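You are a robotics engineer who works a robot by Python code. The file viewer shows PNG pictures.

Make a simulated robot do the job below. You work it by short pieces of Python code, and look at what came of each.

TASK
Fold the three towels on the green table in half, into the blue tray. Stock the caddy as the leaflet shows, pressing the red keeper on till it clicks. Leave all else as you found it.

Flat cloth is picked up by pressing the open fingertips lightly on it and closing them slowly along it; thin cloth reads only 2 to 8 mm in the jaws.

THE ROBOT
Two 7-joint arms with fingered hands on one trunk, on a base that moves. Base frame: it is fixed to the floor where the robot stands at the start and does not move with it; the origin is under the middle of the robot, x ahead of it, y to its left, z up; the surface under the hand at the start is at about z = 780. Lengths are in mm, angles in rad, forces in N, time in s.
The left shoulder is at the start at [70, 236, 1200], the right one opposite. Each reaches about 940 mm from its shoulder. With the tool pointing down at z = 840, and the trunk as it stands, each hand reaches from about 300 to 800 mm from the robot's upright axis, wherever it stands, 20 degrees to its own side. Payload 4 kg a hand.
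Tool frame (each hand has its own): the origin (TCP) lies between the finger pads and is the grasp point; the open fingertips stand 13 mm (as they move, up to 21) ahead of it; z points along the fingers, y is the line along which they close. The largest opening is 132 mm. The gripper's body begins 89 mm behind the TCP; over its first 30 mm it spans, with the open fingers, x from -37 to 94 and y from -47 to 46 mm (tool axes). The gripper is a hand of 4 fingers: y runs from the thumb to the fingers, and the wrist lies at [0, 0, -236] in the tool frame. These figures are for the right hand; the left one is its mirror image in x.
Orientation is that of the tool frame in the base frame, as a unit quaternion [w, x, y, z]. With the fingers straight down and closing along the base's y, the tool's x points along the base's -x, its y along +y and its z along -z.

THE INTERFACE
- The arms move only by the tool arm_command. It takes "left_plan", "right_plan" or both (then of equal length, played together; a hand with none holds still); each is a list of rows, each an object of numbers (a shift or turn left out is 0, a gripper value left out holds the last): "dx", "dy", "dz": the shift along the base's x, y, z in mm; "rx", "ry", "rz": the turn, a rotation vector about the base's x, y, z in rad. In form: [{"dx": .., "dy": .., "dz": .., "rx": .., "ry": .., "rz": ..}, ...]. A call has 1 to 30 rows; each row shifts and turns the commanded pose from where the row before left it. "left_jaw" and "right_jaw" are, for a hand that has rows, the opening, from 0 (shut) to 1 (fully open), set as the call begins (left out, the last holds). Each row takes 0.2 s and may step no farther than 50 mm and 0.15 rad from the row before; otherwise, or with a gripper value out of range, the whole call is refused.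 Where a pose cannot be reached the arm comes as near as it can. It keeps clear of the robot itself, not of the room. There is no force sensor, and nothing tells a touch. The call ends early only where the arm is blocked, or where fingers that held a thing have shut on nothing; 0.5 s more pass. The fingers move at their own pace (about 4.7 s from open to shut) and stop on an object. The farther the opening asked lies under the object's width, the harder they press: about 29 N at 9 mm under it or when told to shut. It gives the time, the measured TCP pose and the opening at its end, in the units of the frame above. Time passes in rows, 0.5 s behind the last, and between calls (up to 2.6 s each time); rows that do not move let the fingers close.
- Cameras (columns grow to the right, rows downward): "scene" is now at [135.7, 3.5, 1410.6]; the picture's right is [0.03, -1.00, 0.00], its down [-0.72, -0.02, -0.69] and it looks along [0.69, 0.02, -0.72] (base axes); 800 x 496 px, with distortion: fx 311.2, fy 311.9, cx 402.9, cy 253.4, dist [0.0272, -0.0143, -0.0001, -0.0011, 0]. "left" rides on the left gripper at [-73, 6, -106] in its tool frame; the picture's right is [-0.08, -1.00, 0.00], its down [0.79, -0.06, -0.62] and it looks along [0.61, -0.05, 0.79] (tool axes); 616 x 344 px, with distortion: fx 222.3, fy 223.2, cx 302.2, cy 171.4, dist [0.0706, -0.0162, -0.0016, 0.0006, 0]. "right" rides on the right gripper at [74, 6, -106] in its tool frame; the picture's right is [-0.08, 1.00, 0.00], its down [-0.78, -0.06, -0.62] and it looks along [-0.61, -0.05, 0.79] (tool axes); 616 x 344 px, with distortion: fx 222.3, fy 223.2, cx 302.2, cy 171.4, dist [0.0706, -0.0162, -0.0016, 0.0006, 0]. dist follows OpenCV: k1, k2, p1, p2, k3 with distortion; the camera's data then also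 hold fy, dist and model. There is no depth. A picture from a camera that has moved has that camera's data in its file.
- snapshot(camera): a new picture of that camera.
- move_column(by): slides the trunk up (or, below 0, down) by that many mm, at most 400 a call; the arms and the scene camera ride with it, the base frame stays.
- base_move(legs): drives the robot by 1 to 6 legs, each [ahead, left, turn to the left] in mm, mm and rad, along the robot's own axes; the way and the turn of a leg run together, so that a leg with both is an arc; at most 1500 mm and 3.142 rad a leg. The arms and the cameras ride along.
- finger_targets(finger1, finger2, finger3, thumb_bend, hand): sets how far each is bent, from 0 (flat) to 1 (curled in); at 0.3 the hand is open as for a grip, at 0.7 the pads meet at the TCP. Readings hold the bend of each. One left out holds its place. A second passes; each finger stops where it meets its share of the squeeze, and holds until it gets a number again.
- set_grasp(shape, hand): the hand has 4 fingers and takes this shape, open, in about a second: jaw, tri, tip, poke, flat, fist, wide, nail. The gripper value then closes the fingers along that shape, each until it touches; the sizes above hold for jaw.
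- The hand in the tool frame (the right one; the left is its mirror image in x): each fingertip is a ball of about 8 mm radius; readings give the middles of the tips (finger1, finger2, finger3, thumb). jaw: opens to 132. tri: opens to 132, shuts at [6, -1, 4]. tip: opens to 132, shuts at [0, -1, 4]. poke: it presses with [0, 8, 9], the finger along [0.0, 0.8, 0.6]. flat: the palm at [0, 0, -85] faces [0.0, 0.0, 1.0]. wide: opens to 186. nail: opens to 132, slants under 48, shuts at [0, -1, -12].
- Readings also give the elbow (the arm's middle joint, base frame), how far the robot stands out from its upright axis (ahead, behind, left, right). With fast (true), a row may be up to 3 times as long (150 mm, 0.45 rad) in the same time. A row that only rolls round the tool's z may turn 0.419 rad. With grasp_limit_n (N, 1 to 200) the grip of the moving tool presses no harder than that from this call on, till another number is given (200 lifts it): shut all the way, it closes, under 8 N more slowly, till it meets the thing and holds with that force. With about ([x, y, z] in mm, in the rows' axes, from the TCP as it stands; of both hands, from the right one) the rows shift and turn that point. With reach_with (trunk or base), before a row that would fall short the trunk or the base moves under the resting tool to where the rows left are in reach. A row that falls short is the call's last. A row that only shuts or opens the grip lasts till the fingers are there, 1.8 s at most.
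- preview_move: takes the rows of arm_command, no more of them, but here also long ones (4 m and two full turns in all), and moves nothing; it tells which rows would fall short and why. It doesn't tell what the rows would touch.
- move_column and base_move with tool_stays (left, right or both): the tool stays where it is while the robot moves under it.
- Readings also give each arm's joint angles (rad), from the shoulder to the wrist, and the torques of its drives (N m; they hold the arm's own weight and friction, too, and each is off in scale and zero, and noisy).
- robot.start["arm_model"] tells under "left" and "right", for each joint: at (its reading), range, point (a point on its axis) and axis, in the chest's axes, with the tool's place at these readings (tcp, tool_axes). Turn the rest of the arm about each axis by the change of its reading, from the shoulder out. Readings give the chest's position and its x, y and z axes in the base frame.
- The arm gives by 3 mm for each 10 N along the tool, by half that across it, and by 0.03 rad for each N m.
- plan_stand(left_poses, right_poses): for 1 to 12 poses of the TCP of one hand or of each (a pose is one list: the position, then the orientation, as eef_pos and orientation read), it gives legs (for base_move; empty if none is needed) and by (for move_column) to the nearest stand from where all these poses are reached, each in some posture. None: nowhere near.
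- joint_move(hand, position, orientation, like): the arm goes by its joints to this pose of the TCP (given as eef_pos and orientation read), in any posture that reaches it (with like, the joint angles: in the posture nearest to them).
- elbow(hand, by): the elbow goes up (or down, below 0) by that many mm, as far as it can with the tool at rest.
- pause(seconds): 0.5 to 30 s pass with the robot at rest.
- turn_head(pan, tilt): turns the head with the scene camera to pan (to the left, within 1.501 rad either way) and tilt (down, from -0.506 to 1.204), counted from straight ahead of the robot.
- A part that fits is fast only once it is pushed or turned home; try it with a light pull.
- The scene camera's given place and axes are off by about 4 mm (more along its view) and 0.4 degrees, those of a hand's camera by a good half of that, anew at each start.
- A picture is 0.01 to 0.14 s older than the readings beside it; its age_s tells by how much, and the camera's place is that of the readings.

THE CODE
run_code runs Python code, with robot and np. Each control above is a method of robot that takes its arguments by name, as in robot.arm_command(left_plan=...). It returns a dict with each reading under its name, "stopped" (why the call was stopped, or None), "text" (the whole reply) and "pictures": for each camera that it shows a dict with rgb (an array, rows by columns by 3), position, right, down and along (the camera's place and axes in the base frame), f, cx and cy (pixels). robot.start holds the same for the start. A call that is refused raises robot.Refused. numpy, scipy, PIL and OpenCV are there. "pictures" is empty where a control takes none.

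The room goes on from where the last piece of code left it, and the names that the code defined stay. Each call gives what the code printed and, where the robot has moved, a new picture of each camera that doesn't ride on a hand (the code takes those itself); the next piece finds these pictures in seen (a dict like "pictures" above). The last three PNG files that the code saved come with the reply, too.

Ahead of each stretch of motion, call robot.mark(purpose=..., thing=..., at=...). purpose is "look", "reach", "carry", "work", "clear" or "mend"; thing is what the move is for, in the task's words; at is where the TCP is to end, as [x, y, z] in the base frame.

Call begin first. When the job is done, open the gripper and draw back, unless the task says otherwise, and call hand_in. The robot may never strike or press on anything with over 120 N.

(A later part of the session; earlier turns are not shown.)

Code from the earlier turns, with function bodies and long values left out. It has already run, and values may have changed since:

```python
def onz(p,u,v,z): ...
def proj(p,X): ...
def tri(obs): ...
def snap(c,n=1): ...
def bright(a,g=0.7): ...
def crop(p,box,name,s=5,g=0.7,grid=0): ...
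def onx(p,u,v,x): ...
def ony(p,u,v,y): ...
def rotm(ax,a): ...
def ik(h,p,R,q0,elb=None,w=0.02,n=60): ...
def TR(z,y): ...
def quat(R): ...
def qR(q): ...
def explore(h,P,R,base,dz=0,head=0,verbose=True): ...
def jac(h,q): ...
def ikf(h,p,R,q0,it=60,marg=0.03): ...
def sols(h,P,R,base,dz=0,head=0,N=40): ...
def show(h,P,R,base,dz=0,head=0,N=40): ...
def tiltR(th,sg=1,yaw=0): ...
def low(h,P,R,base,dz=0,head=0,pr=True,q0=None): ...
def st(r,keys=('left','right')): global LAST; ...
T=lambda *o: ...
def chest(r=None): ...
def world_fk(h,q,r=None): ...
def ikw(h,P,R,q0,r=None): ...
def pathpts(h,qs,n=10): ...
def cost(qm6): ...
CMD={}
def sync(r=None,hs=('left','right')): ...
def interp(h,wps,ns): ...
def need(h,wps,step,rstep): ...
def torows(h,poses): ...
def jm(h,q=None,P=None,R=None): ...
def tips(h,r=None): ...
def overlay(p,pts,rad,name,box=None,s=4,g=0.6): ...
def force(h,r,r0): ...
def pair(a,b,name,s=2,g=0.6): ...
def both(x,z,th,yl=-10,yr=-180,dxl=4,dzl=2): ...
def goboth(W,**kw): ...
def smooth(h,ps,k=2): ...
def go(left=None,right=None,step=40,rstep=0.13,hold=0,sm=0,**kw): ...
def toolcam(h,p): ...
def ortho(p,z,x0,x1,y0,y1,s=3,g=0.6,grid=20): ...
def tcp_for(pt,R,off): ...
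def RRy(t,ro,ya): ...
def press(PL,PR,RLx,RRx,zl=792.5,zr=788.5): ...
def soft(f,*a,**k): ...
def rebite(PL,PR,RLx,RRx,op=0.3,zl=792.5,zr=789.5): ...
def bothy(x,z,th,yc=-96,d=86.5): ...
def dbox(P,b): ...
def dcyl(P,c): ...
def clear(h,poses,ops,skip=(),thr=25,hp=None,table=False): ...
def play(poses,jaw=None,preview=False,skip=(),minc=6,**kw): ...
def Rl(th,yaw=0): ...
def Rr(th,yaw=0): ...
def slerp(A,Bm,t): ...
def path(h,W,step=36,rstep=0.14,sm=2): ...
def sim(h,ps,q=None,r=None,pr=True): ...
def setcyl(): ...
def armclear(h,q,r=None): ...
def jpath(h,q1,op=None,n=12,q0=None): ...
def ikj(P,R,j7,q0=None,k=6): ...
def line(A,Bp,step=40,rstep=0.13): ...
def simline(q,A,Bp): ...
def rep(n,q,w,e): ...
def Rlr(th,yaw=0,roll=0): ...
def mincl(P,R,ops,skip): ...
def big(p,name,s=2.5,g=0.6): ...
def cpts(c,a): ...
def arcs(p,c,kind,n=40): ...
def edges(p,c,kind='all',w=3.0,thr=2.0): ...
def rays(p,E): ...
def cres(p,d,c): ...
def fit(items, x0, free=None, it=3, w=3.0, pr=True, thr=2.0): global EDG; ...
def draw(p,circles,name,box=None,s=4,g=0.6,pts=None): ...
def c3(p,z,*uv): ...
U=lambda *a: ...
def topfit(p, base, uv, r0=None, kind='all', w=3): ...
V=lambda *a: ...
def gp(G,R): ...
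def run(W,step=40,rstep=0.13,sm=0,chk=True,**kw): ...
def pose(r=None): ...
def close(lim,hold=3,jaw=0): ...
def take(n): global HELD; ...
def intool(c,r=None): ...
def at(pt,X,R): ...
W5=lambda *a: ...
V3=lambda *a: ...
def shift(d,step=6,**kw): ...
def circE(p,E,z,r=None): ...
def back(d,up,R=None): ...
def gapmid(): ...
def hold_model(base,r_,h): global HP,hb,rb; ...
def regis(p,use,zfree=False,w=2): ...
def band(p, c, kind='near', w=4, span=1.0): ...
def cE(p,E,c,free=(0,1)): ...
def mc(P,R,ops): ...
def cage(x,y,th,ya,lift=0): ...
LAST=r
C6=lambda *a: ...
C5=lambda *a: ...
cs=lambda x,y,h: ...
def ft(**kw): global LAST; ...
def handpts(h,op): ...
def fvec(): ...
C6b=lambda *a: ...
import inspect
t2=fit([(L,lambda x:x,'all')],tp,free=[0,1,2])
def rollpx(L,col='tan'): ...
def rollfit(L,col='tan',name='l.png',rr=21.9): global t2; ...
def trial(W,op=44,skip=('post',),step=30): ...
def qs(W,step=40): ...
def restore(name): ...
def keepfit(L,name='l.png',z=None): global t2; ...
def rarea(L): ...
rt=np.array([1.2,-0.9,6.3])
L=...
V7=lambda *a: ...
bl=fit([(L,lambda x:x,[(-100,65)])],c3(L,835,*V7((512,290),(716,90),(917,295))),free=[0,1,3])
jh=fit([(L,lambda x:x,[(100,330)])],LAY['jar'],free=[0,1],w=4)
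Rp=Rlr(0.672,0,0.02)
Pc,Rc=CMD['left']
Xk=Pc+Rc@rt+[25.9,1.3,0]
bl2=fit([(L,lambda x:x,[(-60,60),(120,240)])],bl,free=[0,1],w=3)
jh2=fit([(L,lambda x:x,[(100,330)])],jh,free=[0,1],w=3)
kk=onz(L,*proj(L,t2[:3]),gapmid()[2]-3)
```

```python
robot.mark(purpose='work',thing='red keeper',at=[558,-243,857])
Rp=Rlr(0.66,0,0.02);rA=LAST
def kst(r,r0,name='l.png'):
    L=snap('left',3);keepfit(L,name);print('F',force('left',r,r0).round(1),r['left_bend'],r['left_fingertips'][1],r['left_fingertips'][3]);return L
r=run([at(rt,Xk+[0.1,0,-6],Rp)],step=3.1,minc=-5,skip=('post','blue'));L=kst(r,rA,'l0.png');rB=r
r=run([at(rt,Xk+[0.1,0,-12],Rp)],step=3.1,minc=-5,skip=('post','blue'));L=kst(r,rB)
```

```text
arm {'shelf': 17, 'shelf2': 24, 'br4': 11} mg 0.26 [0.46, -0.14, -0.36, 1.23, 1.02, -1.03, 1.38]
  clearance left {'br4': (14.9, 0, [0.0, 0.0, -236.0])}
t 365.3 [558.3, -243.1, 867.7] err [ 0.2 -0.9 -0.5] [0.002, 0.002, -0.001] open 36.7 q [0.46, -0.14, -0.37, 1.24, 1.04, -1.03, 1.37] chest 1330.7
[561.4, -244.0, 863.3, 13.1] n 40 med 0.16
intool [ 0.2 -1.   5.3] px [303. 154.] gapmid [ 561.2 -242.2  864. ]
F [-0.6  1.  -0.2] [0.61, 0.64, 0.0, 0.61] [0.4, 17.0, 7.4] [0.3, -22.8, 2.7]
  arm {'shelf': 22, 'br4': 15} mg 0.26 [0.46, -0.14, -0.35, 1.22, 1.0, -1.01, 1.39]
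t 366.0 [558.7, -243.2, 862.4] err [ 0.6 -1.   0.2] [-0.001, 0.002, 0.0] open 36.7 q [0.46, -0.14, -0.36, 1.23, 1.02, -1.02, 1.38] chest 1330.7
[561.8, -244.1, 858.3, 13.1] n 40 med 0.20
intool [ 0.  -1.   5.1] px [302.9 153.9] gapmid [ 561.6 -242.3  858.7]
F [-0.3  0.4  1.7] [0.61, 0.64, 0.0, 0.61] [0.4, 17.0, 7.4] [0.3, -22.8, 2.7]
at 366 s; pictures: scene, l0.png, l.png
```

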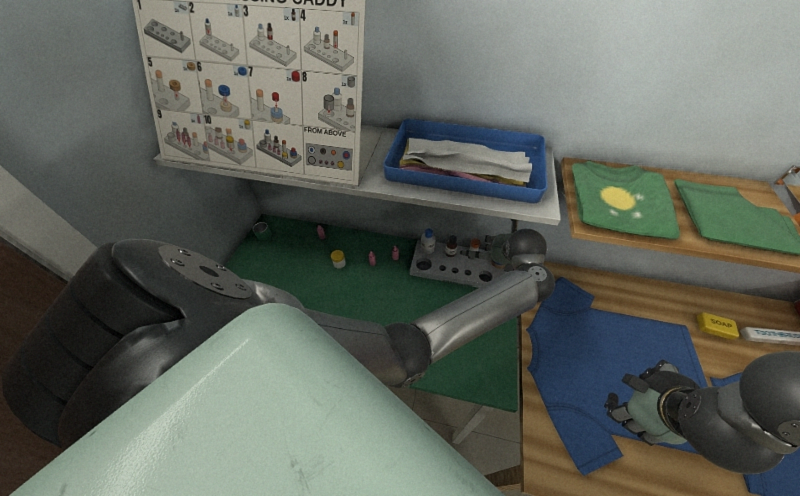

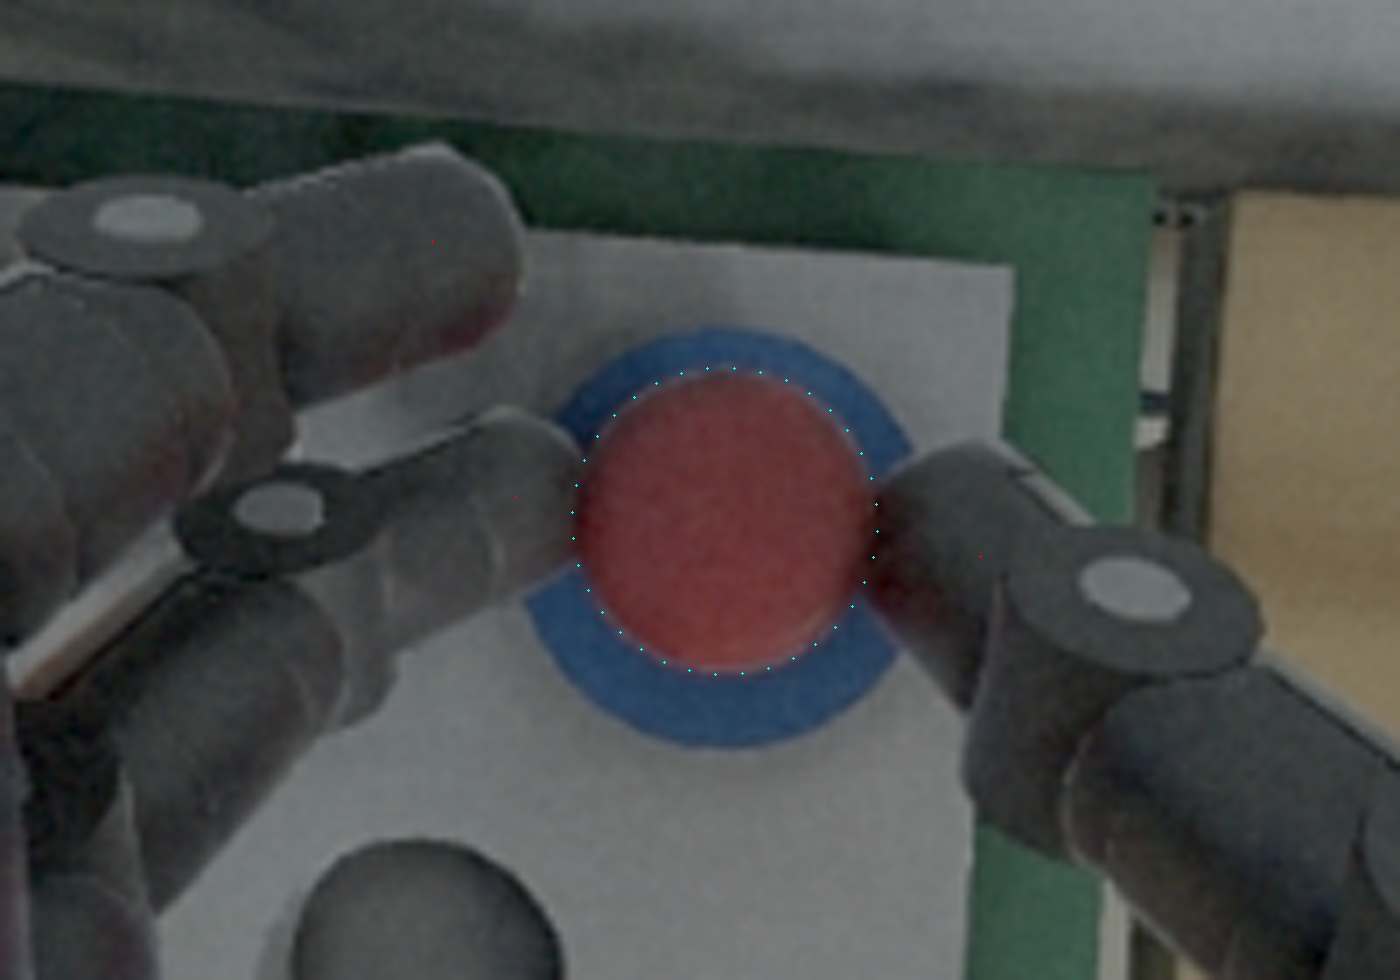

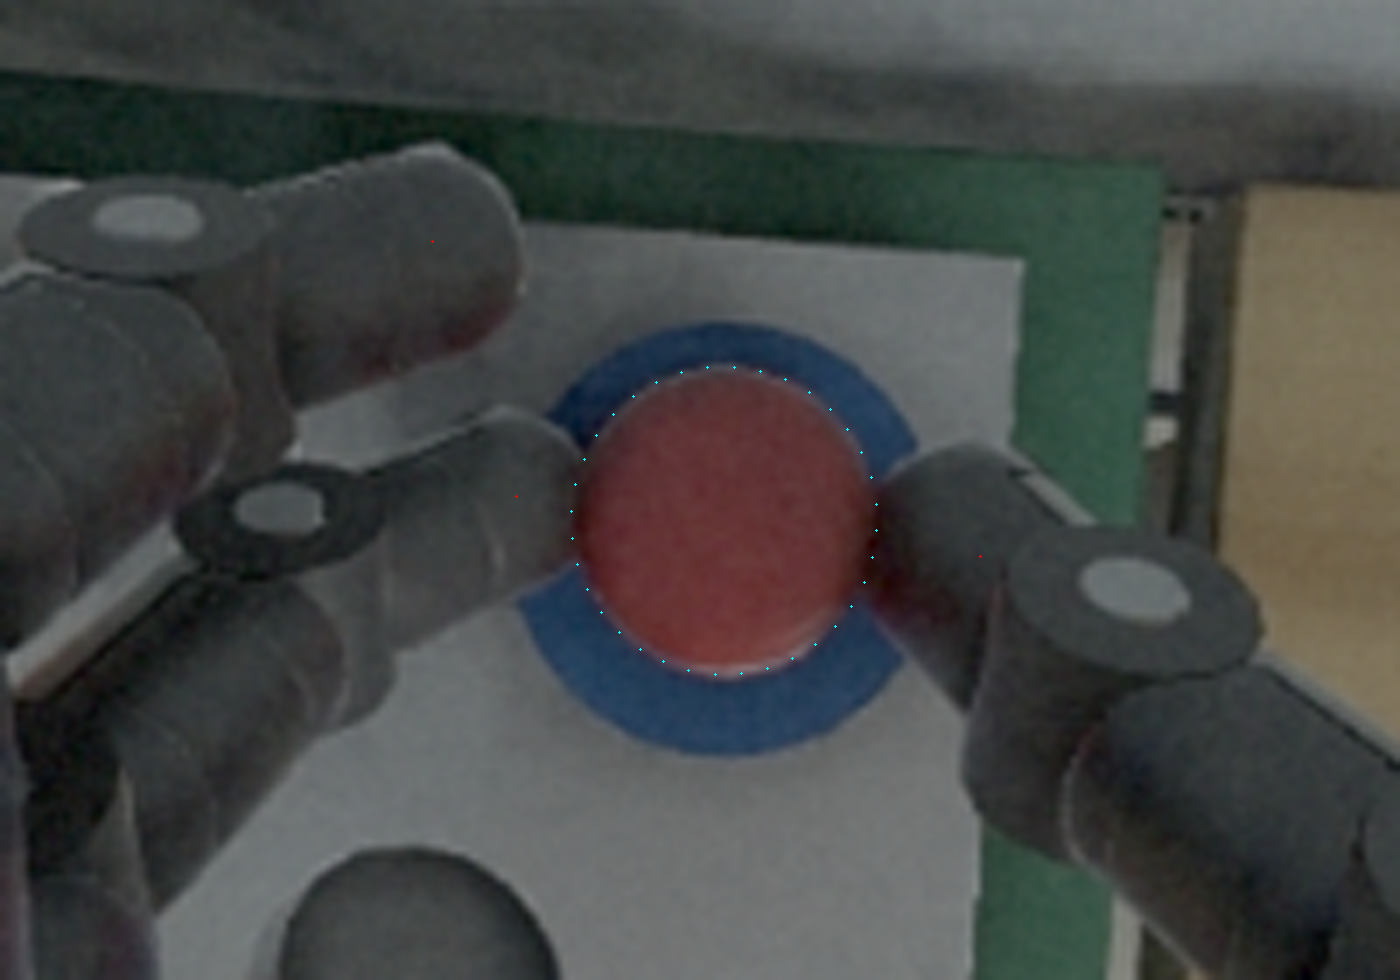

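```python
rC=LAST
r=run([at(rt,Xk+[0.0,0,-15],Rp)],step=1.6,minc=-5,skip=('post','blue'));L=kst(r,rB)
```

```text
arm {'br4': 18} mg 0.25 [0.46, -0.15, -0.34, 1.21, 0.99, -1.0, 1.4]
t 366.6 [557.9, -243.4, 859.5] err [-0.1 -1.2  0.3] [0.001, 0.002, 0.001] open 36.7 q [0.45, -0.15, -0.35, 1.23, 1.01, -1.01, 1.39] chest 1330.7
[561.0, -244.0, 855.8, 13.1] n 40 med 0.13
intool [-0.2 -0.7  4.9] px [302.7 153.8] gapmid [ 560.8 -242.5  855.8]
F [0.4 0.8 0.7] [0.61, 0.64, 0.0, 0.61] [0.4, 17.0, 7.4] [0.3, -22.8, 2.7]
at 367 s; pictures: scene, l.png
```

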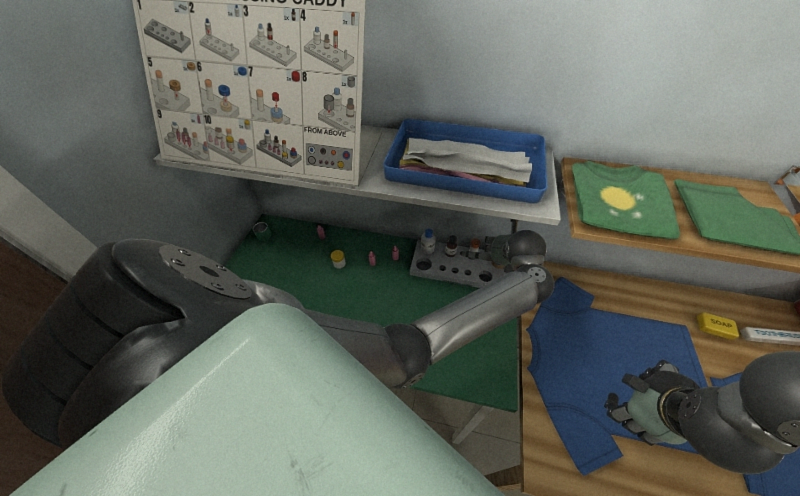

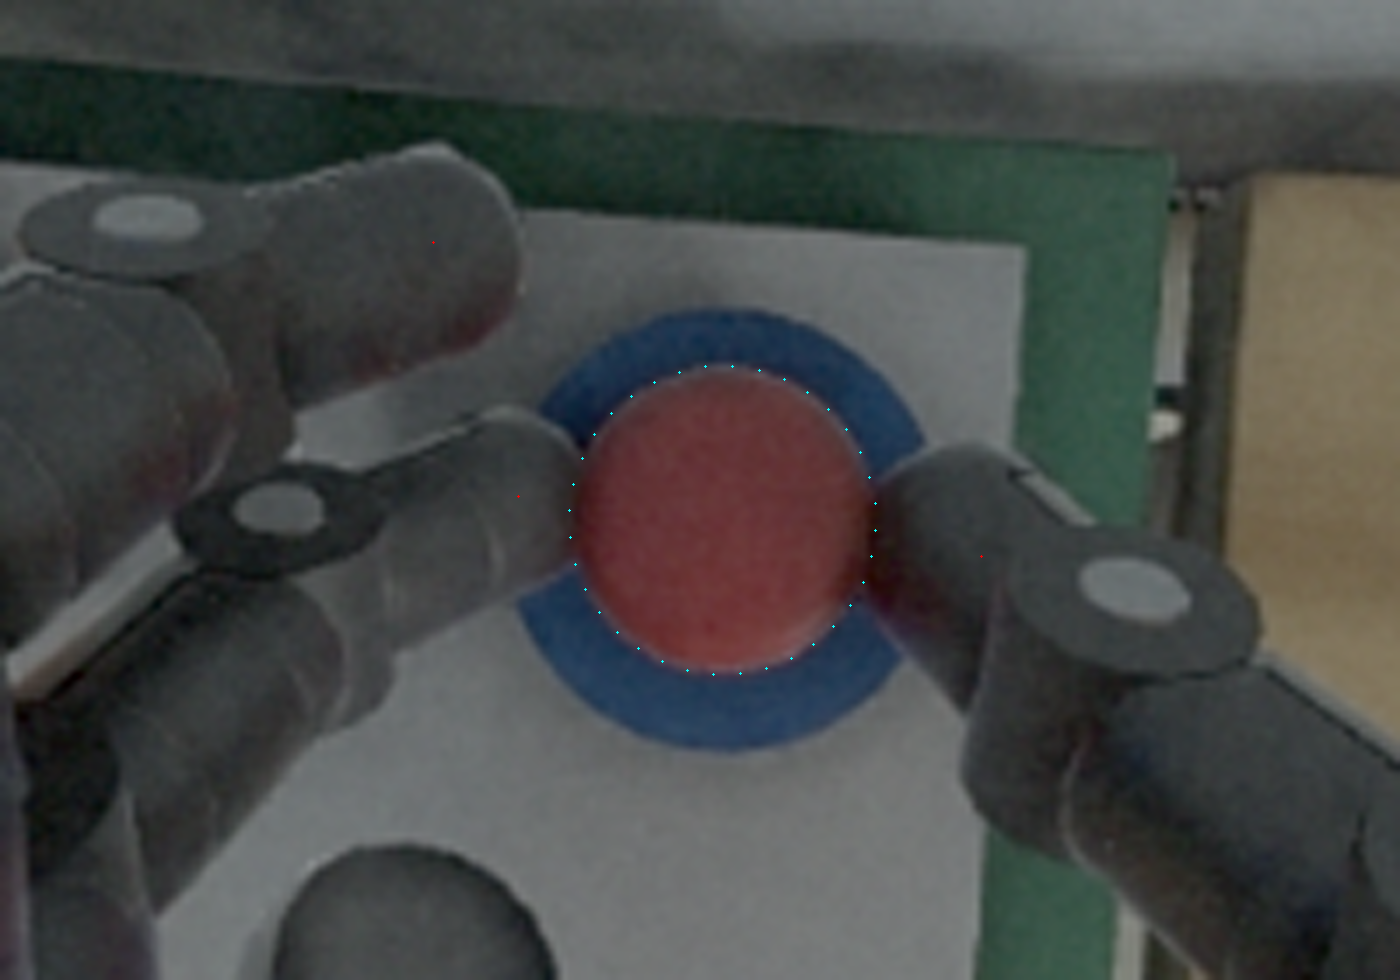

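```python
r=run([at(rt,Xk+[0.2,0,-18.5],Rp)],step=1.8,minc=-5,skip=('post','blue'));L=kst(r,rB)
```

```text
arm {'br4': 21} mg 0.25 [0.45, -0.15, -0.34, 1.2, 0.98, -0.99, 1.41]
  clearance left {'tube': (14.5, 5, [-23.0, 41.0, -15.0])}
t 367.4 [558.2, -243.8, 856.3] err [ 0.  -1.6  0.6] [0.001, 0.002, 0.001] open 36.7 q [0.45, -0.15, -0.35, 1.22, 1.0, -1.0, 1.4] chest 1330.9
[561.1, -244.6, 854.8, 13.1] n 40 med 0.07
intool [-1.5 -0.8  2.9] px [302.8 153.9] gapmid [ 561.1 -242.9  852.6]
F [-0.6  0.7  3.2] [0.61, 0.64, 0.0, 0.61] [0.4, 17.0, 7.4] [0.3, -22.8, 2.7]
at 367 s; pictures: scene, l.png
```

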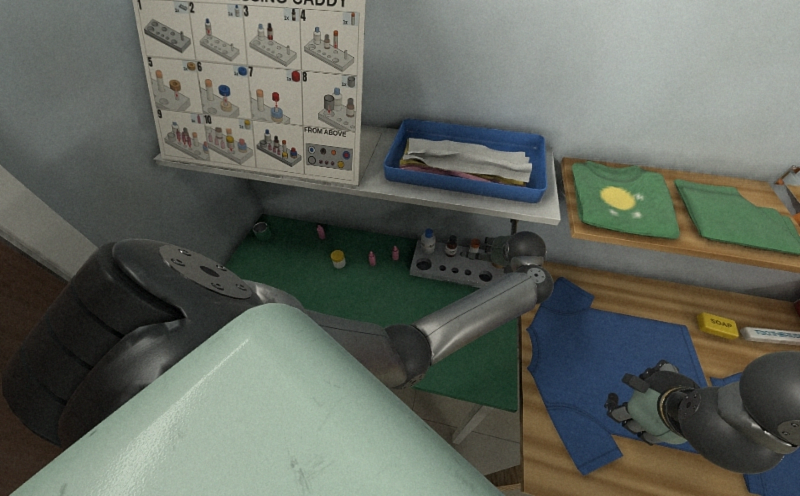

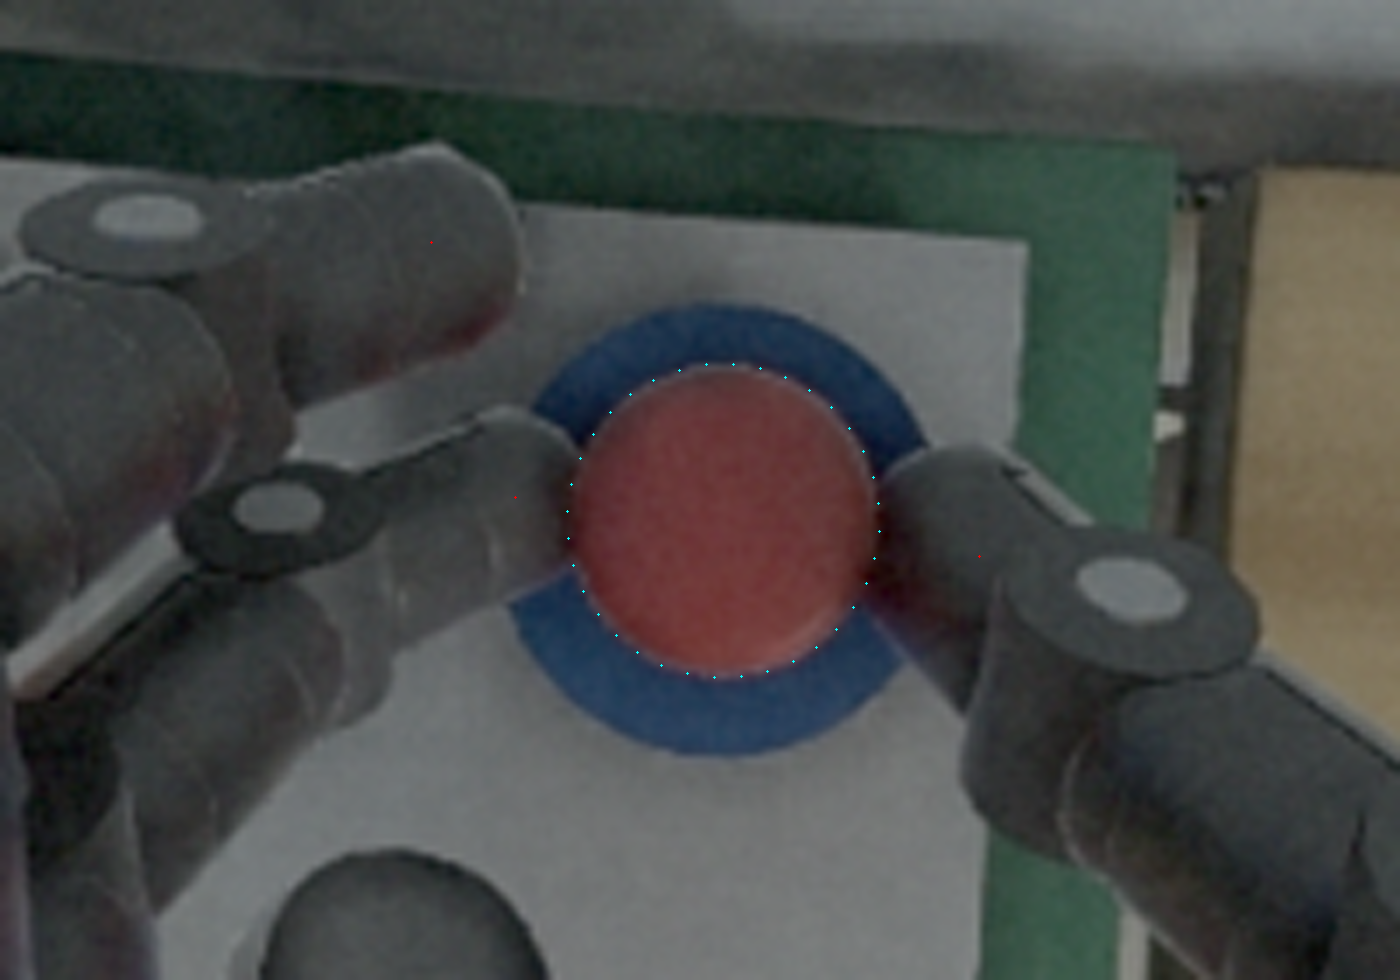

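```python
KX=np.array([561.3,-244.4]);zk0=854.8;HP=[];LK5=L
r=ft(finger2=0.61,thumb_bend=0.585)
L=snap('left',3);keepfit(L,'l0.png');LK6=L
Rq=Rlr(0.71,0,0.02)
TP=np.array([2.85,-1.0,8.4])   # middle between the tips' centres, as the hand camera sees it
W=[(CMD['left'][0]+[0,0.5,9],Rlr(0.675,0,0.02)),at(TP,[KX[0],KX[1]+1.0,869.3],Rq)]
print(W[1][0],trial(W,op=32,skip=('post','blue')))
```

```text
t 368.3 open 41.7 [0.61, 0.62, 0.0, 0.58] [[-22.8, 23.1, 5.9], [-0.4, 20.1, 6.5], [23.0, 103.4, -13.4], [0.2, -28.8, 1.9]] None
[560.9, -244.7, 855.3, 13.1] n 40 med 0.04
intool [-2.1 -0.9  2. ] px [302.8 154.4] gapmid [ 560.9 -242.9  851.9]
[ 558.  -242.6  877.5] ({'shelf': 17, 'shelf2': 24, 'br4': 17}, {'tube': 17.5}, np.float64(0.26), [0.45, -0.14, -0.38, 1.26, 1.04, -0.99, 1.37])
at 368 s; pictures: scene, l0.png
```

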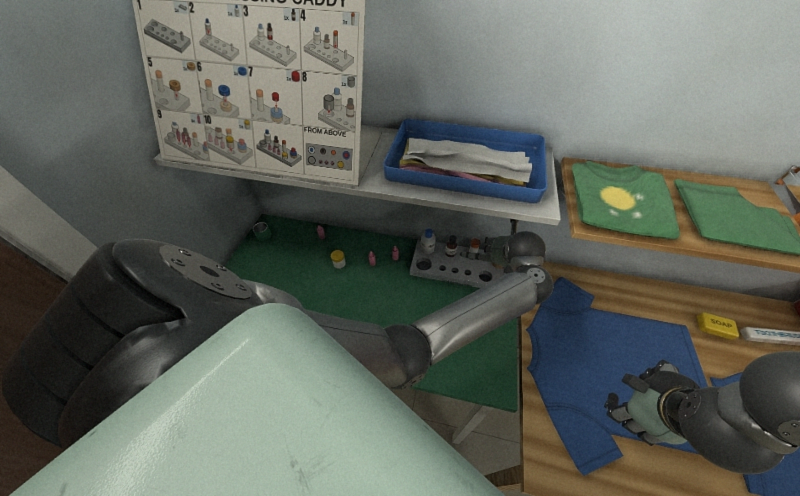

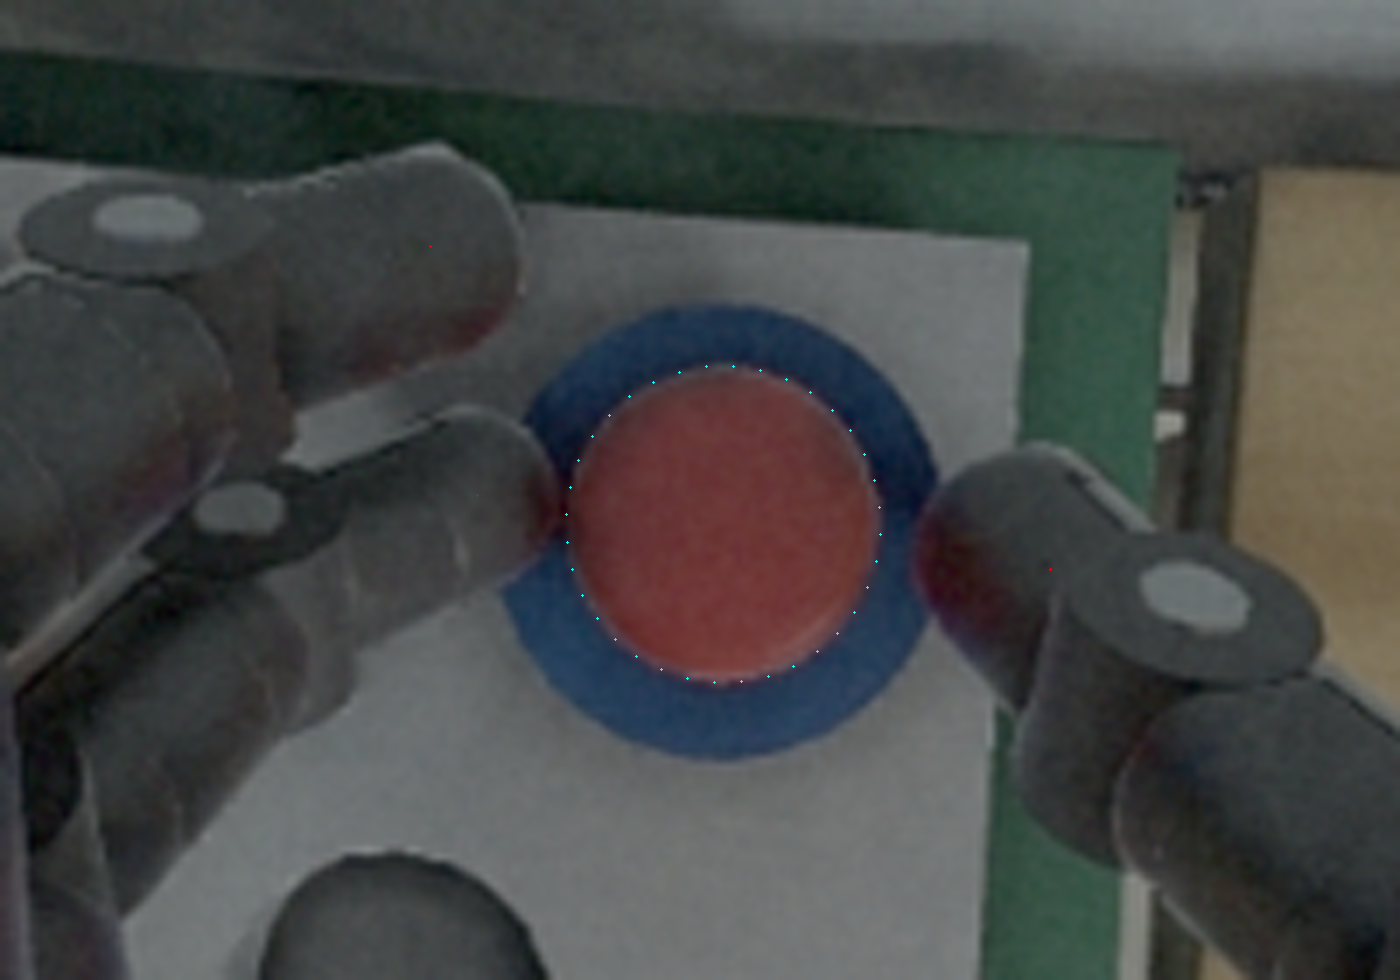

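```python
r=run(W,step=[9,7],minc=-5,skip=('post','blue'),grasp_limit_n=20)
L=snap('left',3);keepfit(L,'l0.png') if 0 else None
k5=fit([(L,lambda x:x,[(-55,55),(125,235)])],[561,-244.6,855.3,13.1],free=[0,1],w=3)
r=ft(finger2=0.71,thumb_bend=0.71)
L=snap('left',3);draw(L,[k5],'l.png',box=(200,80,400,220),s=7,pts=proj(L,tips('left')));print(tips('left').round(1),pose()[0]+pose()[1]@TP)
```

```text
arm {'shelf': 17, 'shelf2': 24, 'br4': 17} mg 0.26 [0.45, -0.14, -0.38, 1.26, 1.04, -0.99, 1.37]
  clearance left {'tube': (13.9, 1, [0.0, 44.0, -15.0])}
t 369.5 [558.5, -243.7, 877.3] err [ 0.5 -1.1 -0.2] [0.002, -0.003, -0.002] open 41.7 q [0.44, -0.12, -0.41, 1.27, 1.05, -1.0, 1.38] chest 1331.4
[561.0, -244.8, 855.3, 13.1] n 24 med 0.14
t 370.5 open 24.6 [0.61, 0.7, 0.0, 0.69] [[-22.8, 23.1, 5.9], [0.4, 7.3, 5.2], [23.0, 103.4, -13.4], [-0.6, -9.0, 2.5]] None
[[ 579.5 -220.9  888.2]
 [ 561.4 -236.3  873.2]
 [ 532.4 -140.2  874.6]
 [ 560.4 -252.7  875.5]] [ 561.6 -244.5  869. ]
at 371 s; pictures: scene, l.png
```

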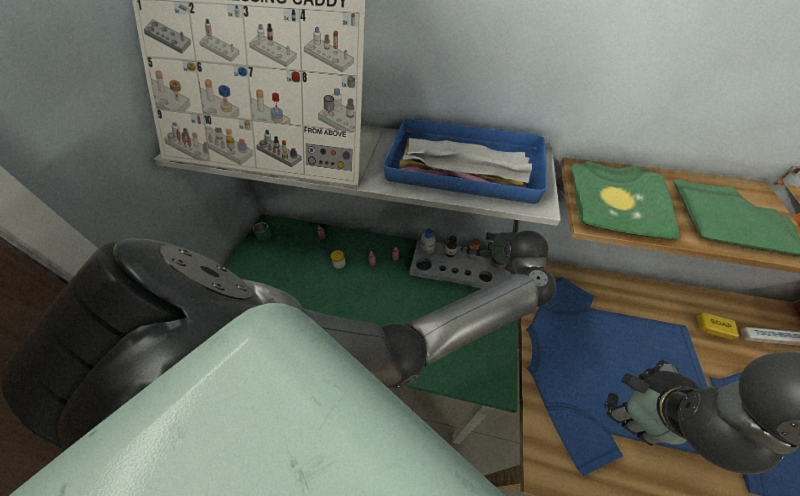

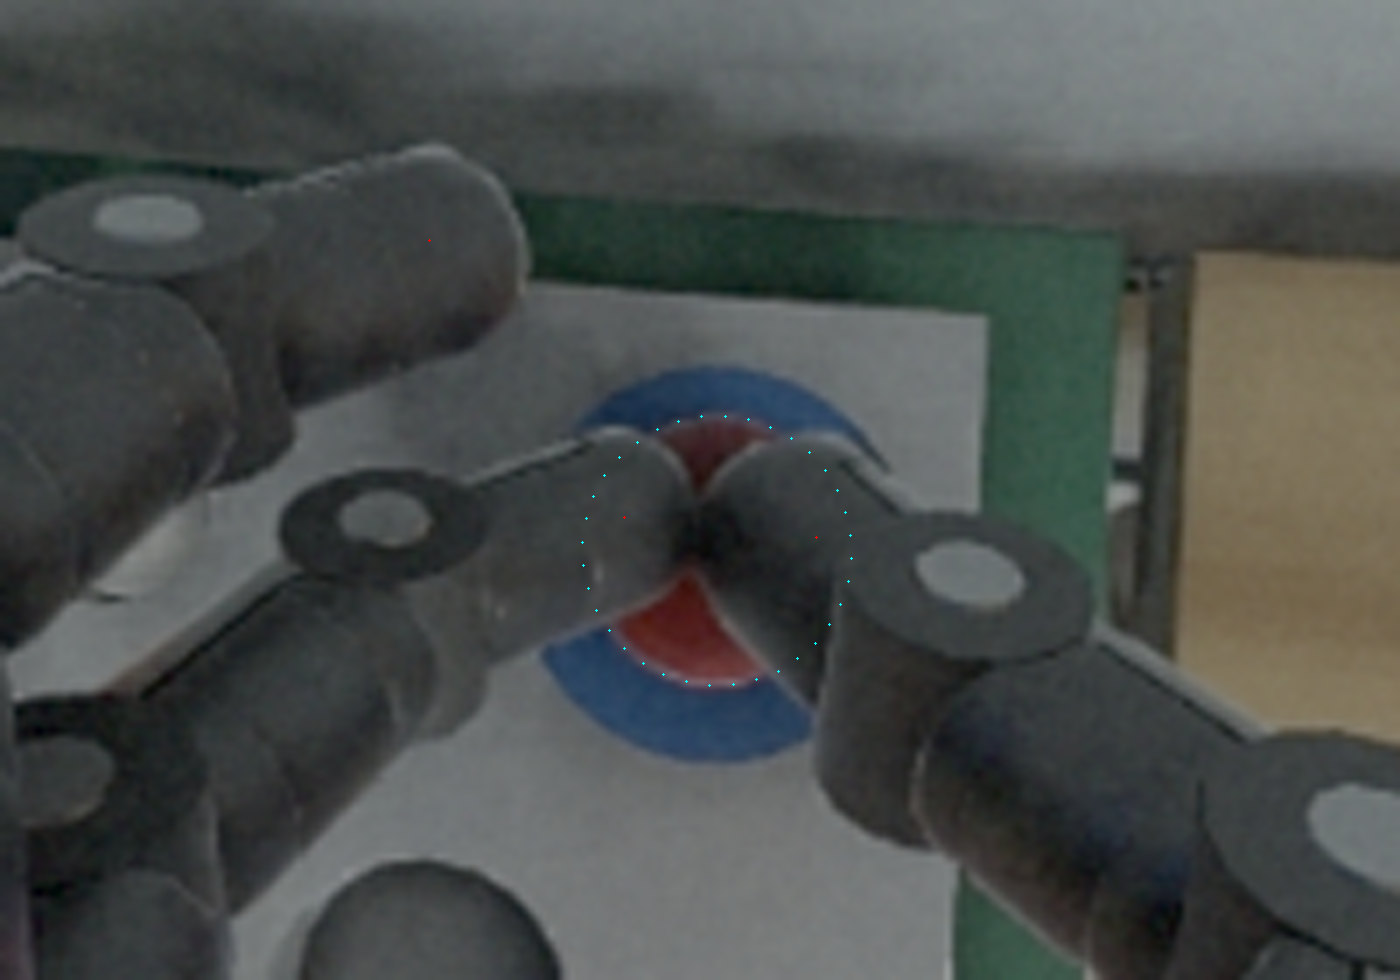

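```python
rP=LAST;Ptop=CMD['left'][0].copy();log=[]
def press(d):
    o=max(0,d-2.5)
    r=run([(Ptop+[0.2*o,-0.4,-d],Rq)],step=2.1,minc=-50,skip=('post','blue','tan'))
    tz=tips('left')[[1,3],2]
    print('  d',d,'tcp z',r['left_eef_pos'][2],'tips z',tz.round(1),'F',force('left',r,rP).round(1),r['left_bend'],r['left_fingertips'][1],r['left_fingertips'][3]);log.append((d,r));return r
for d in (4,8):r=press(d)
L=snap('left',3);draw(L,[k5],'l.png',box=(200,80,400,220),s=7,pts=proj(L,tips('left')))
```

```text
arm {'shelf': 19, 'br4': 18} mg 0.27 [0.44, -0.13, -0.39, 1.26, 1.02, -0.99, 1.4]
t 371.4 [557.9, -245.4, 875.2] err [-0.4 -2.4  1.7] [0.002, -0.005, -0.001] open 23.4 q [0.44, -0.13, -0.4, 1.27, 1.04, -0.99, 1.39] chest 1331.5
  d 4 tcp z 875.2 tips z [872.8 873.2] F [ 2.3 -1.7  1.8] [0.61, 0.7, 0.0, 0.71] [-0.6, 7.3, 3.9] [-0.4, -7.5, 2.8]
  arm {'shelf': 23, 'br4': 21} mg 0.27 [0.44, -0.13, -0.38, 1.24, 1.0, -0.98, 1.42]
t 372.3 [559.2, -245.4, 873.8] err [ 0.1 -2.4  4.3] [-0.0, -0.009, -0.001] open 24.2 q [0.44, -0.13, -0.39, 1.26, 1.02, -0.98, 1.4] chest 1331.5
  d 8 tcp z 873.8 tips z [871.3 872. ] F [-0.  -0.1  8.5] [0.61, 0.71, 0.0, 0.69] [0.3, 7.7, 3.3] [0.0, -7.9, 2.2]
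at 372 s; pictures: scene, l.png
```

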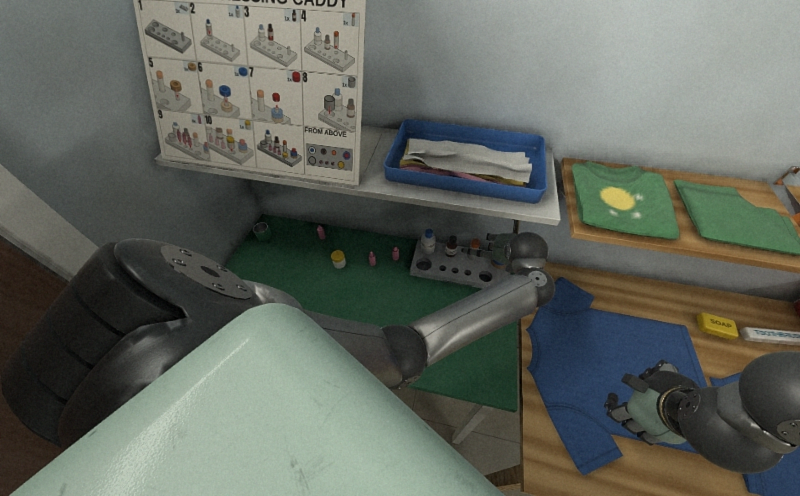

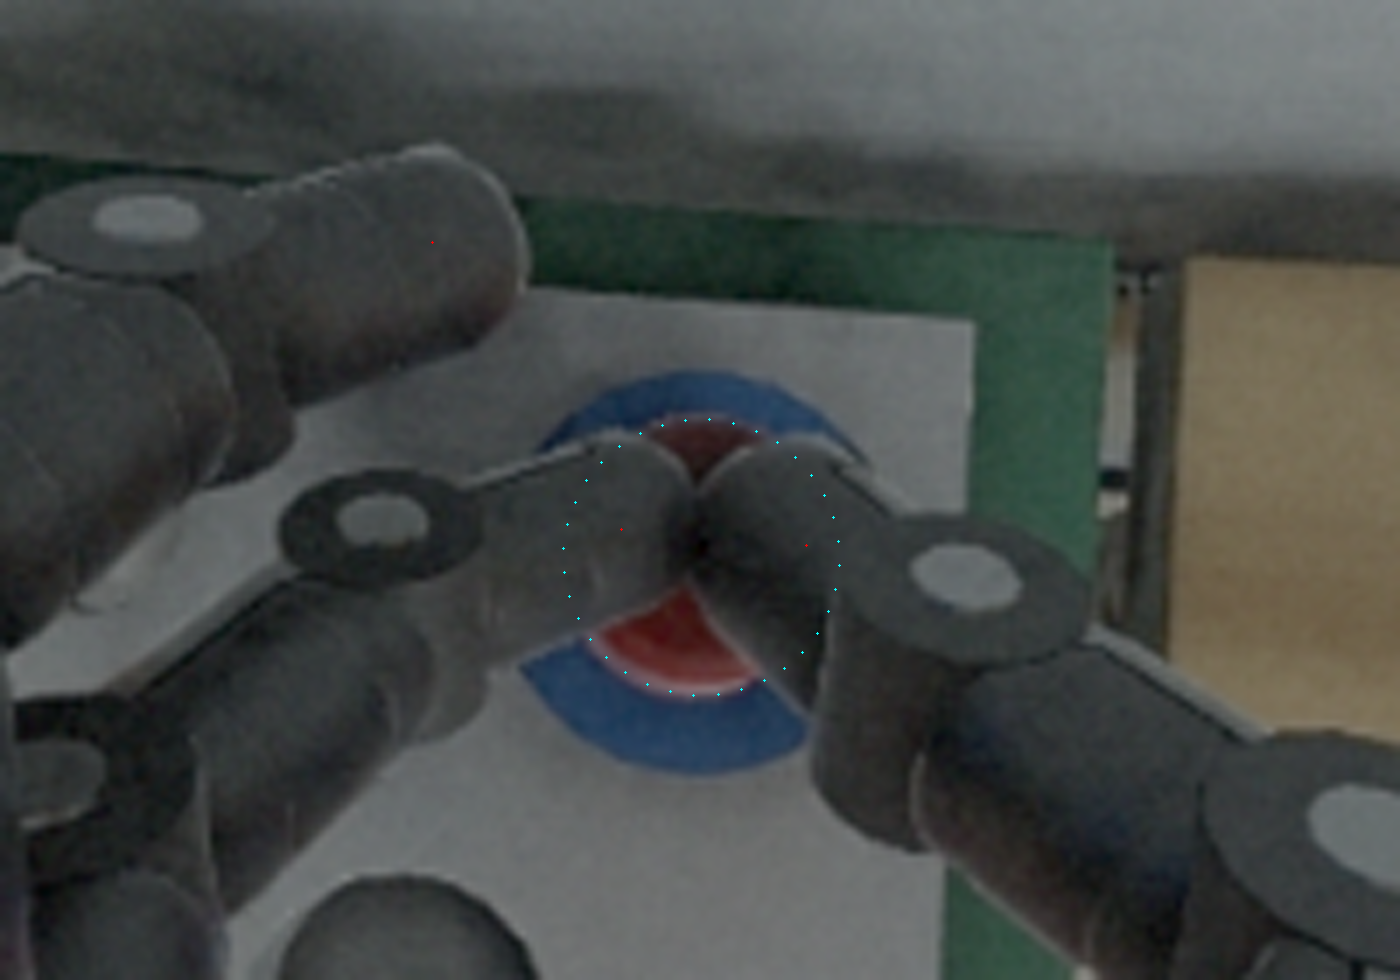

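```python
def press(d):
    o=max(0,d-2.5)
    r=run([(Ptop+[0.15*o,0.6,-d],Rq)],step=2.1,minc=-50,skip=('post','blue','tan'))
    tz=tips('left')[[1,3],2]
    print('  d',d,'tcp z',r['left_eef_pos'][2],'tips z',tz.round(1),'F',force('left',r,rP).round(1),r['left_bend'],r['left_fingertips'][1],r['left_fingertips'][3]);log.append((d,r));return r
zp=LAST['left_eef_pos'][2]
for d in (12,16):
    r=press(d)
    if zp-r['left_eef_pos'][2]>2.6:break
    zp=r['left_eef_pos'][2]
L=snap('left',3);draw(L,[k5],'l.png',box=(200,80,400,220),s=7,pts=proj(L,tips('left')))
```

```text
arm {'br4': 24} mg 0.27 [0.44, -0.13, -0.37, 1.24, 0.99, -0.97, 1.43]
t 373.1 [559.6, -246.5, 873.6] err [ 0.2 -4.5  8.1] [-0.006, -0.014, -0.003] open 23.4 q [0.44, -0.13, -0.39, 1.26, 1.01, -0.97, 1.41] chest 1331.6
  d 12 tcp z 873.6 tips z [869.9 871.1] F [ 2.7 -1.8 13.5] [0.61, 0.71, 0.0, 0.7] [0.2, 7.3, 4.9] [-0.2, -8.1, 3.3]
t 373.6 [559.8, -246.8, 873.2] err [-0.2 -4.8 11.7] [-0.007, -0.02, -0.002] open 23.4 q [0.44, -0.13, -0.38, 1.26, 1.0, -0.96, 1.42] chest 1331.5
  d 16 tcp z 873.2 tips z [870.8 870.8] F [ 3.4 -2.3 18. ] [0.61, 0.71, 0.0, 0.7] [0.1, 6.8, 3.3] [-0.2, -8.1, 3.3]
at 374 s; pictures: scene, l.png
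```

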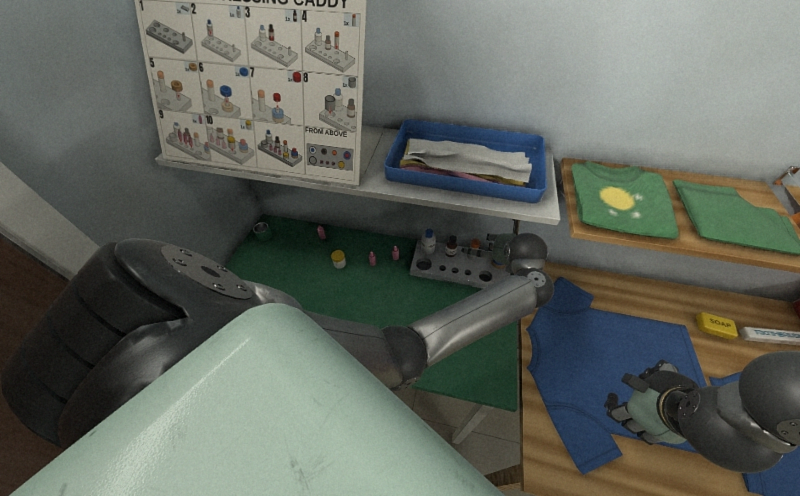

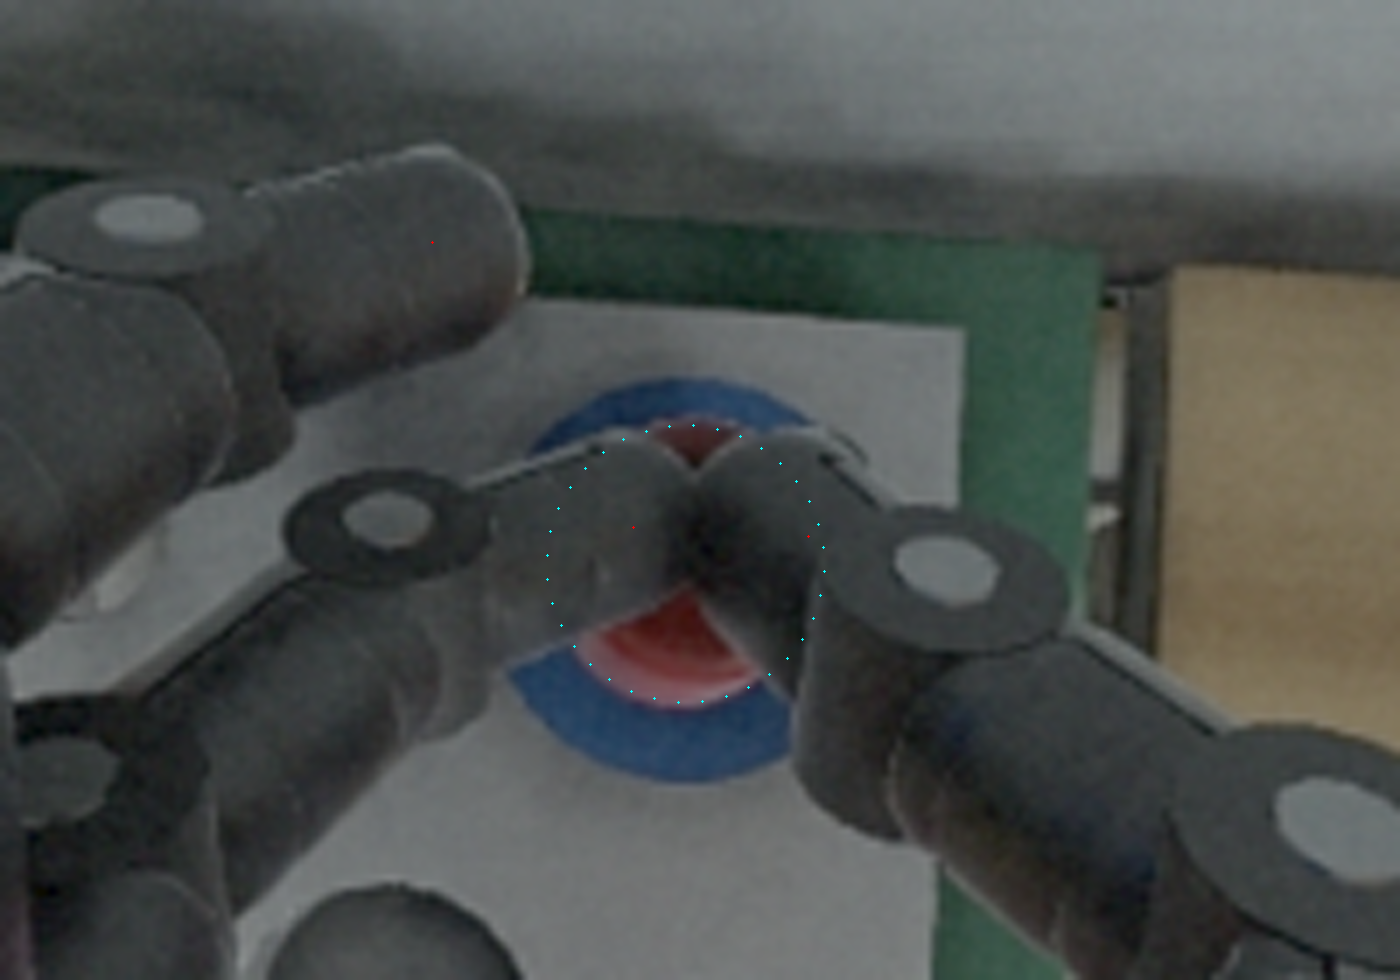

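```python
r=run([(Ptop+[0.2,0.6,-6],Rq),(Ptop+[-1.3,0.8,-1.0],Rq)],step=[5,3],minc=-50,skip=('post','blue','tan'))
print(force('left',r,rP).round(1),r['left_bend'],r['left_fingertips'],(pose()[0]+pose()[1]@TP).round(1))
L=snap('left',4);LK7=L
k6=fit([(L,lambda x:x,[(-25,25),(140,220)])],k5,free=[0,1,2],w=3)
bl3=fit([(L,lambda x:x,[(-45,45),(130,230)])],bl2,free=[0,1],w=3)
draw(L,[k5,bl3],'l.png',box=(240,110,360,200),s=12,pts=proj(L,tips('left')))
S=snap('scene',4);draw(S,[],'s.png',box=(440,220,560,300),s=12)
```

```text
arm {'shelf': 18, 'br4': 19} mg 0.27 [0.45, -0.13, -0.39, 1.26, 1.02, -0.99, 1.39]
t 375.1 [556.8, -243.2, 875.7] err [ 0.1 -1.4 -0.8] [0.002, -0.003, -0.002] open 22.2 q [0.44, -0.13, -0.4, 1.28, 1.05, -0.99, 1.38] chest 1331.5
[-0.8 -0.2  0.2] [0.61, 0.7, 0.0, 0.7] [[-22.8, 23.1, 5.9], [0.1, 8.7, 4.5], [23.0, 103.4, -13.4], [-0.3, -5.3, 4.1]] [ 560.1 -244.   867.5]
[560.6, -244.3, 854.4, 13.1] n 13 med 0.41
[561.6, -245.0, 835.0, 21.8] n 21 med 0.08
at 375 s; pictures: scene, l.png, s.png
```

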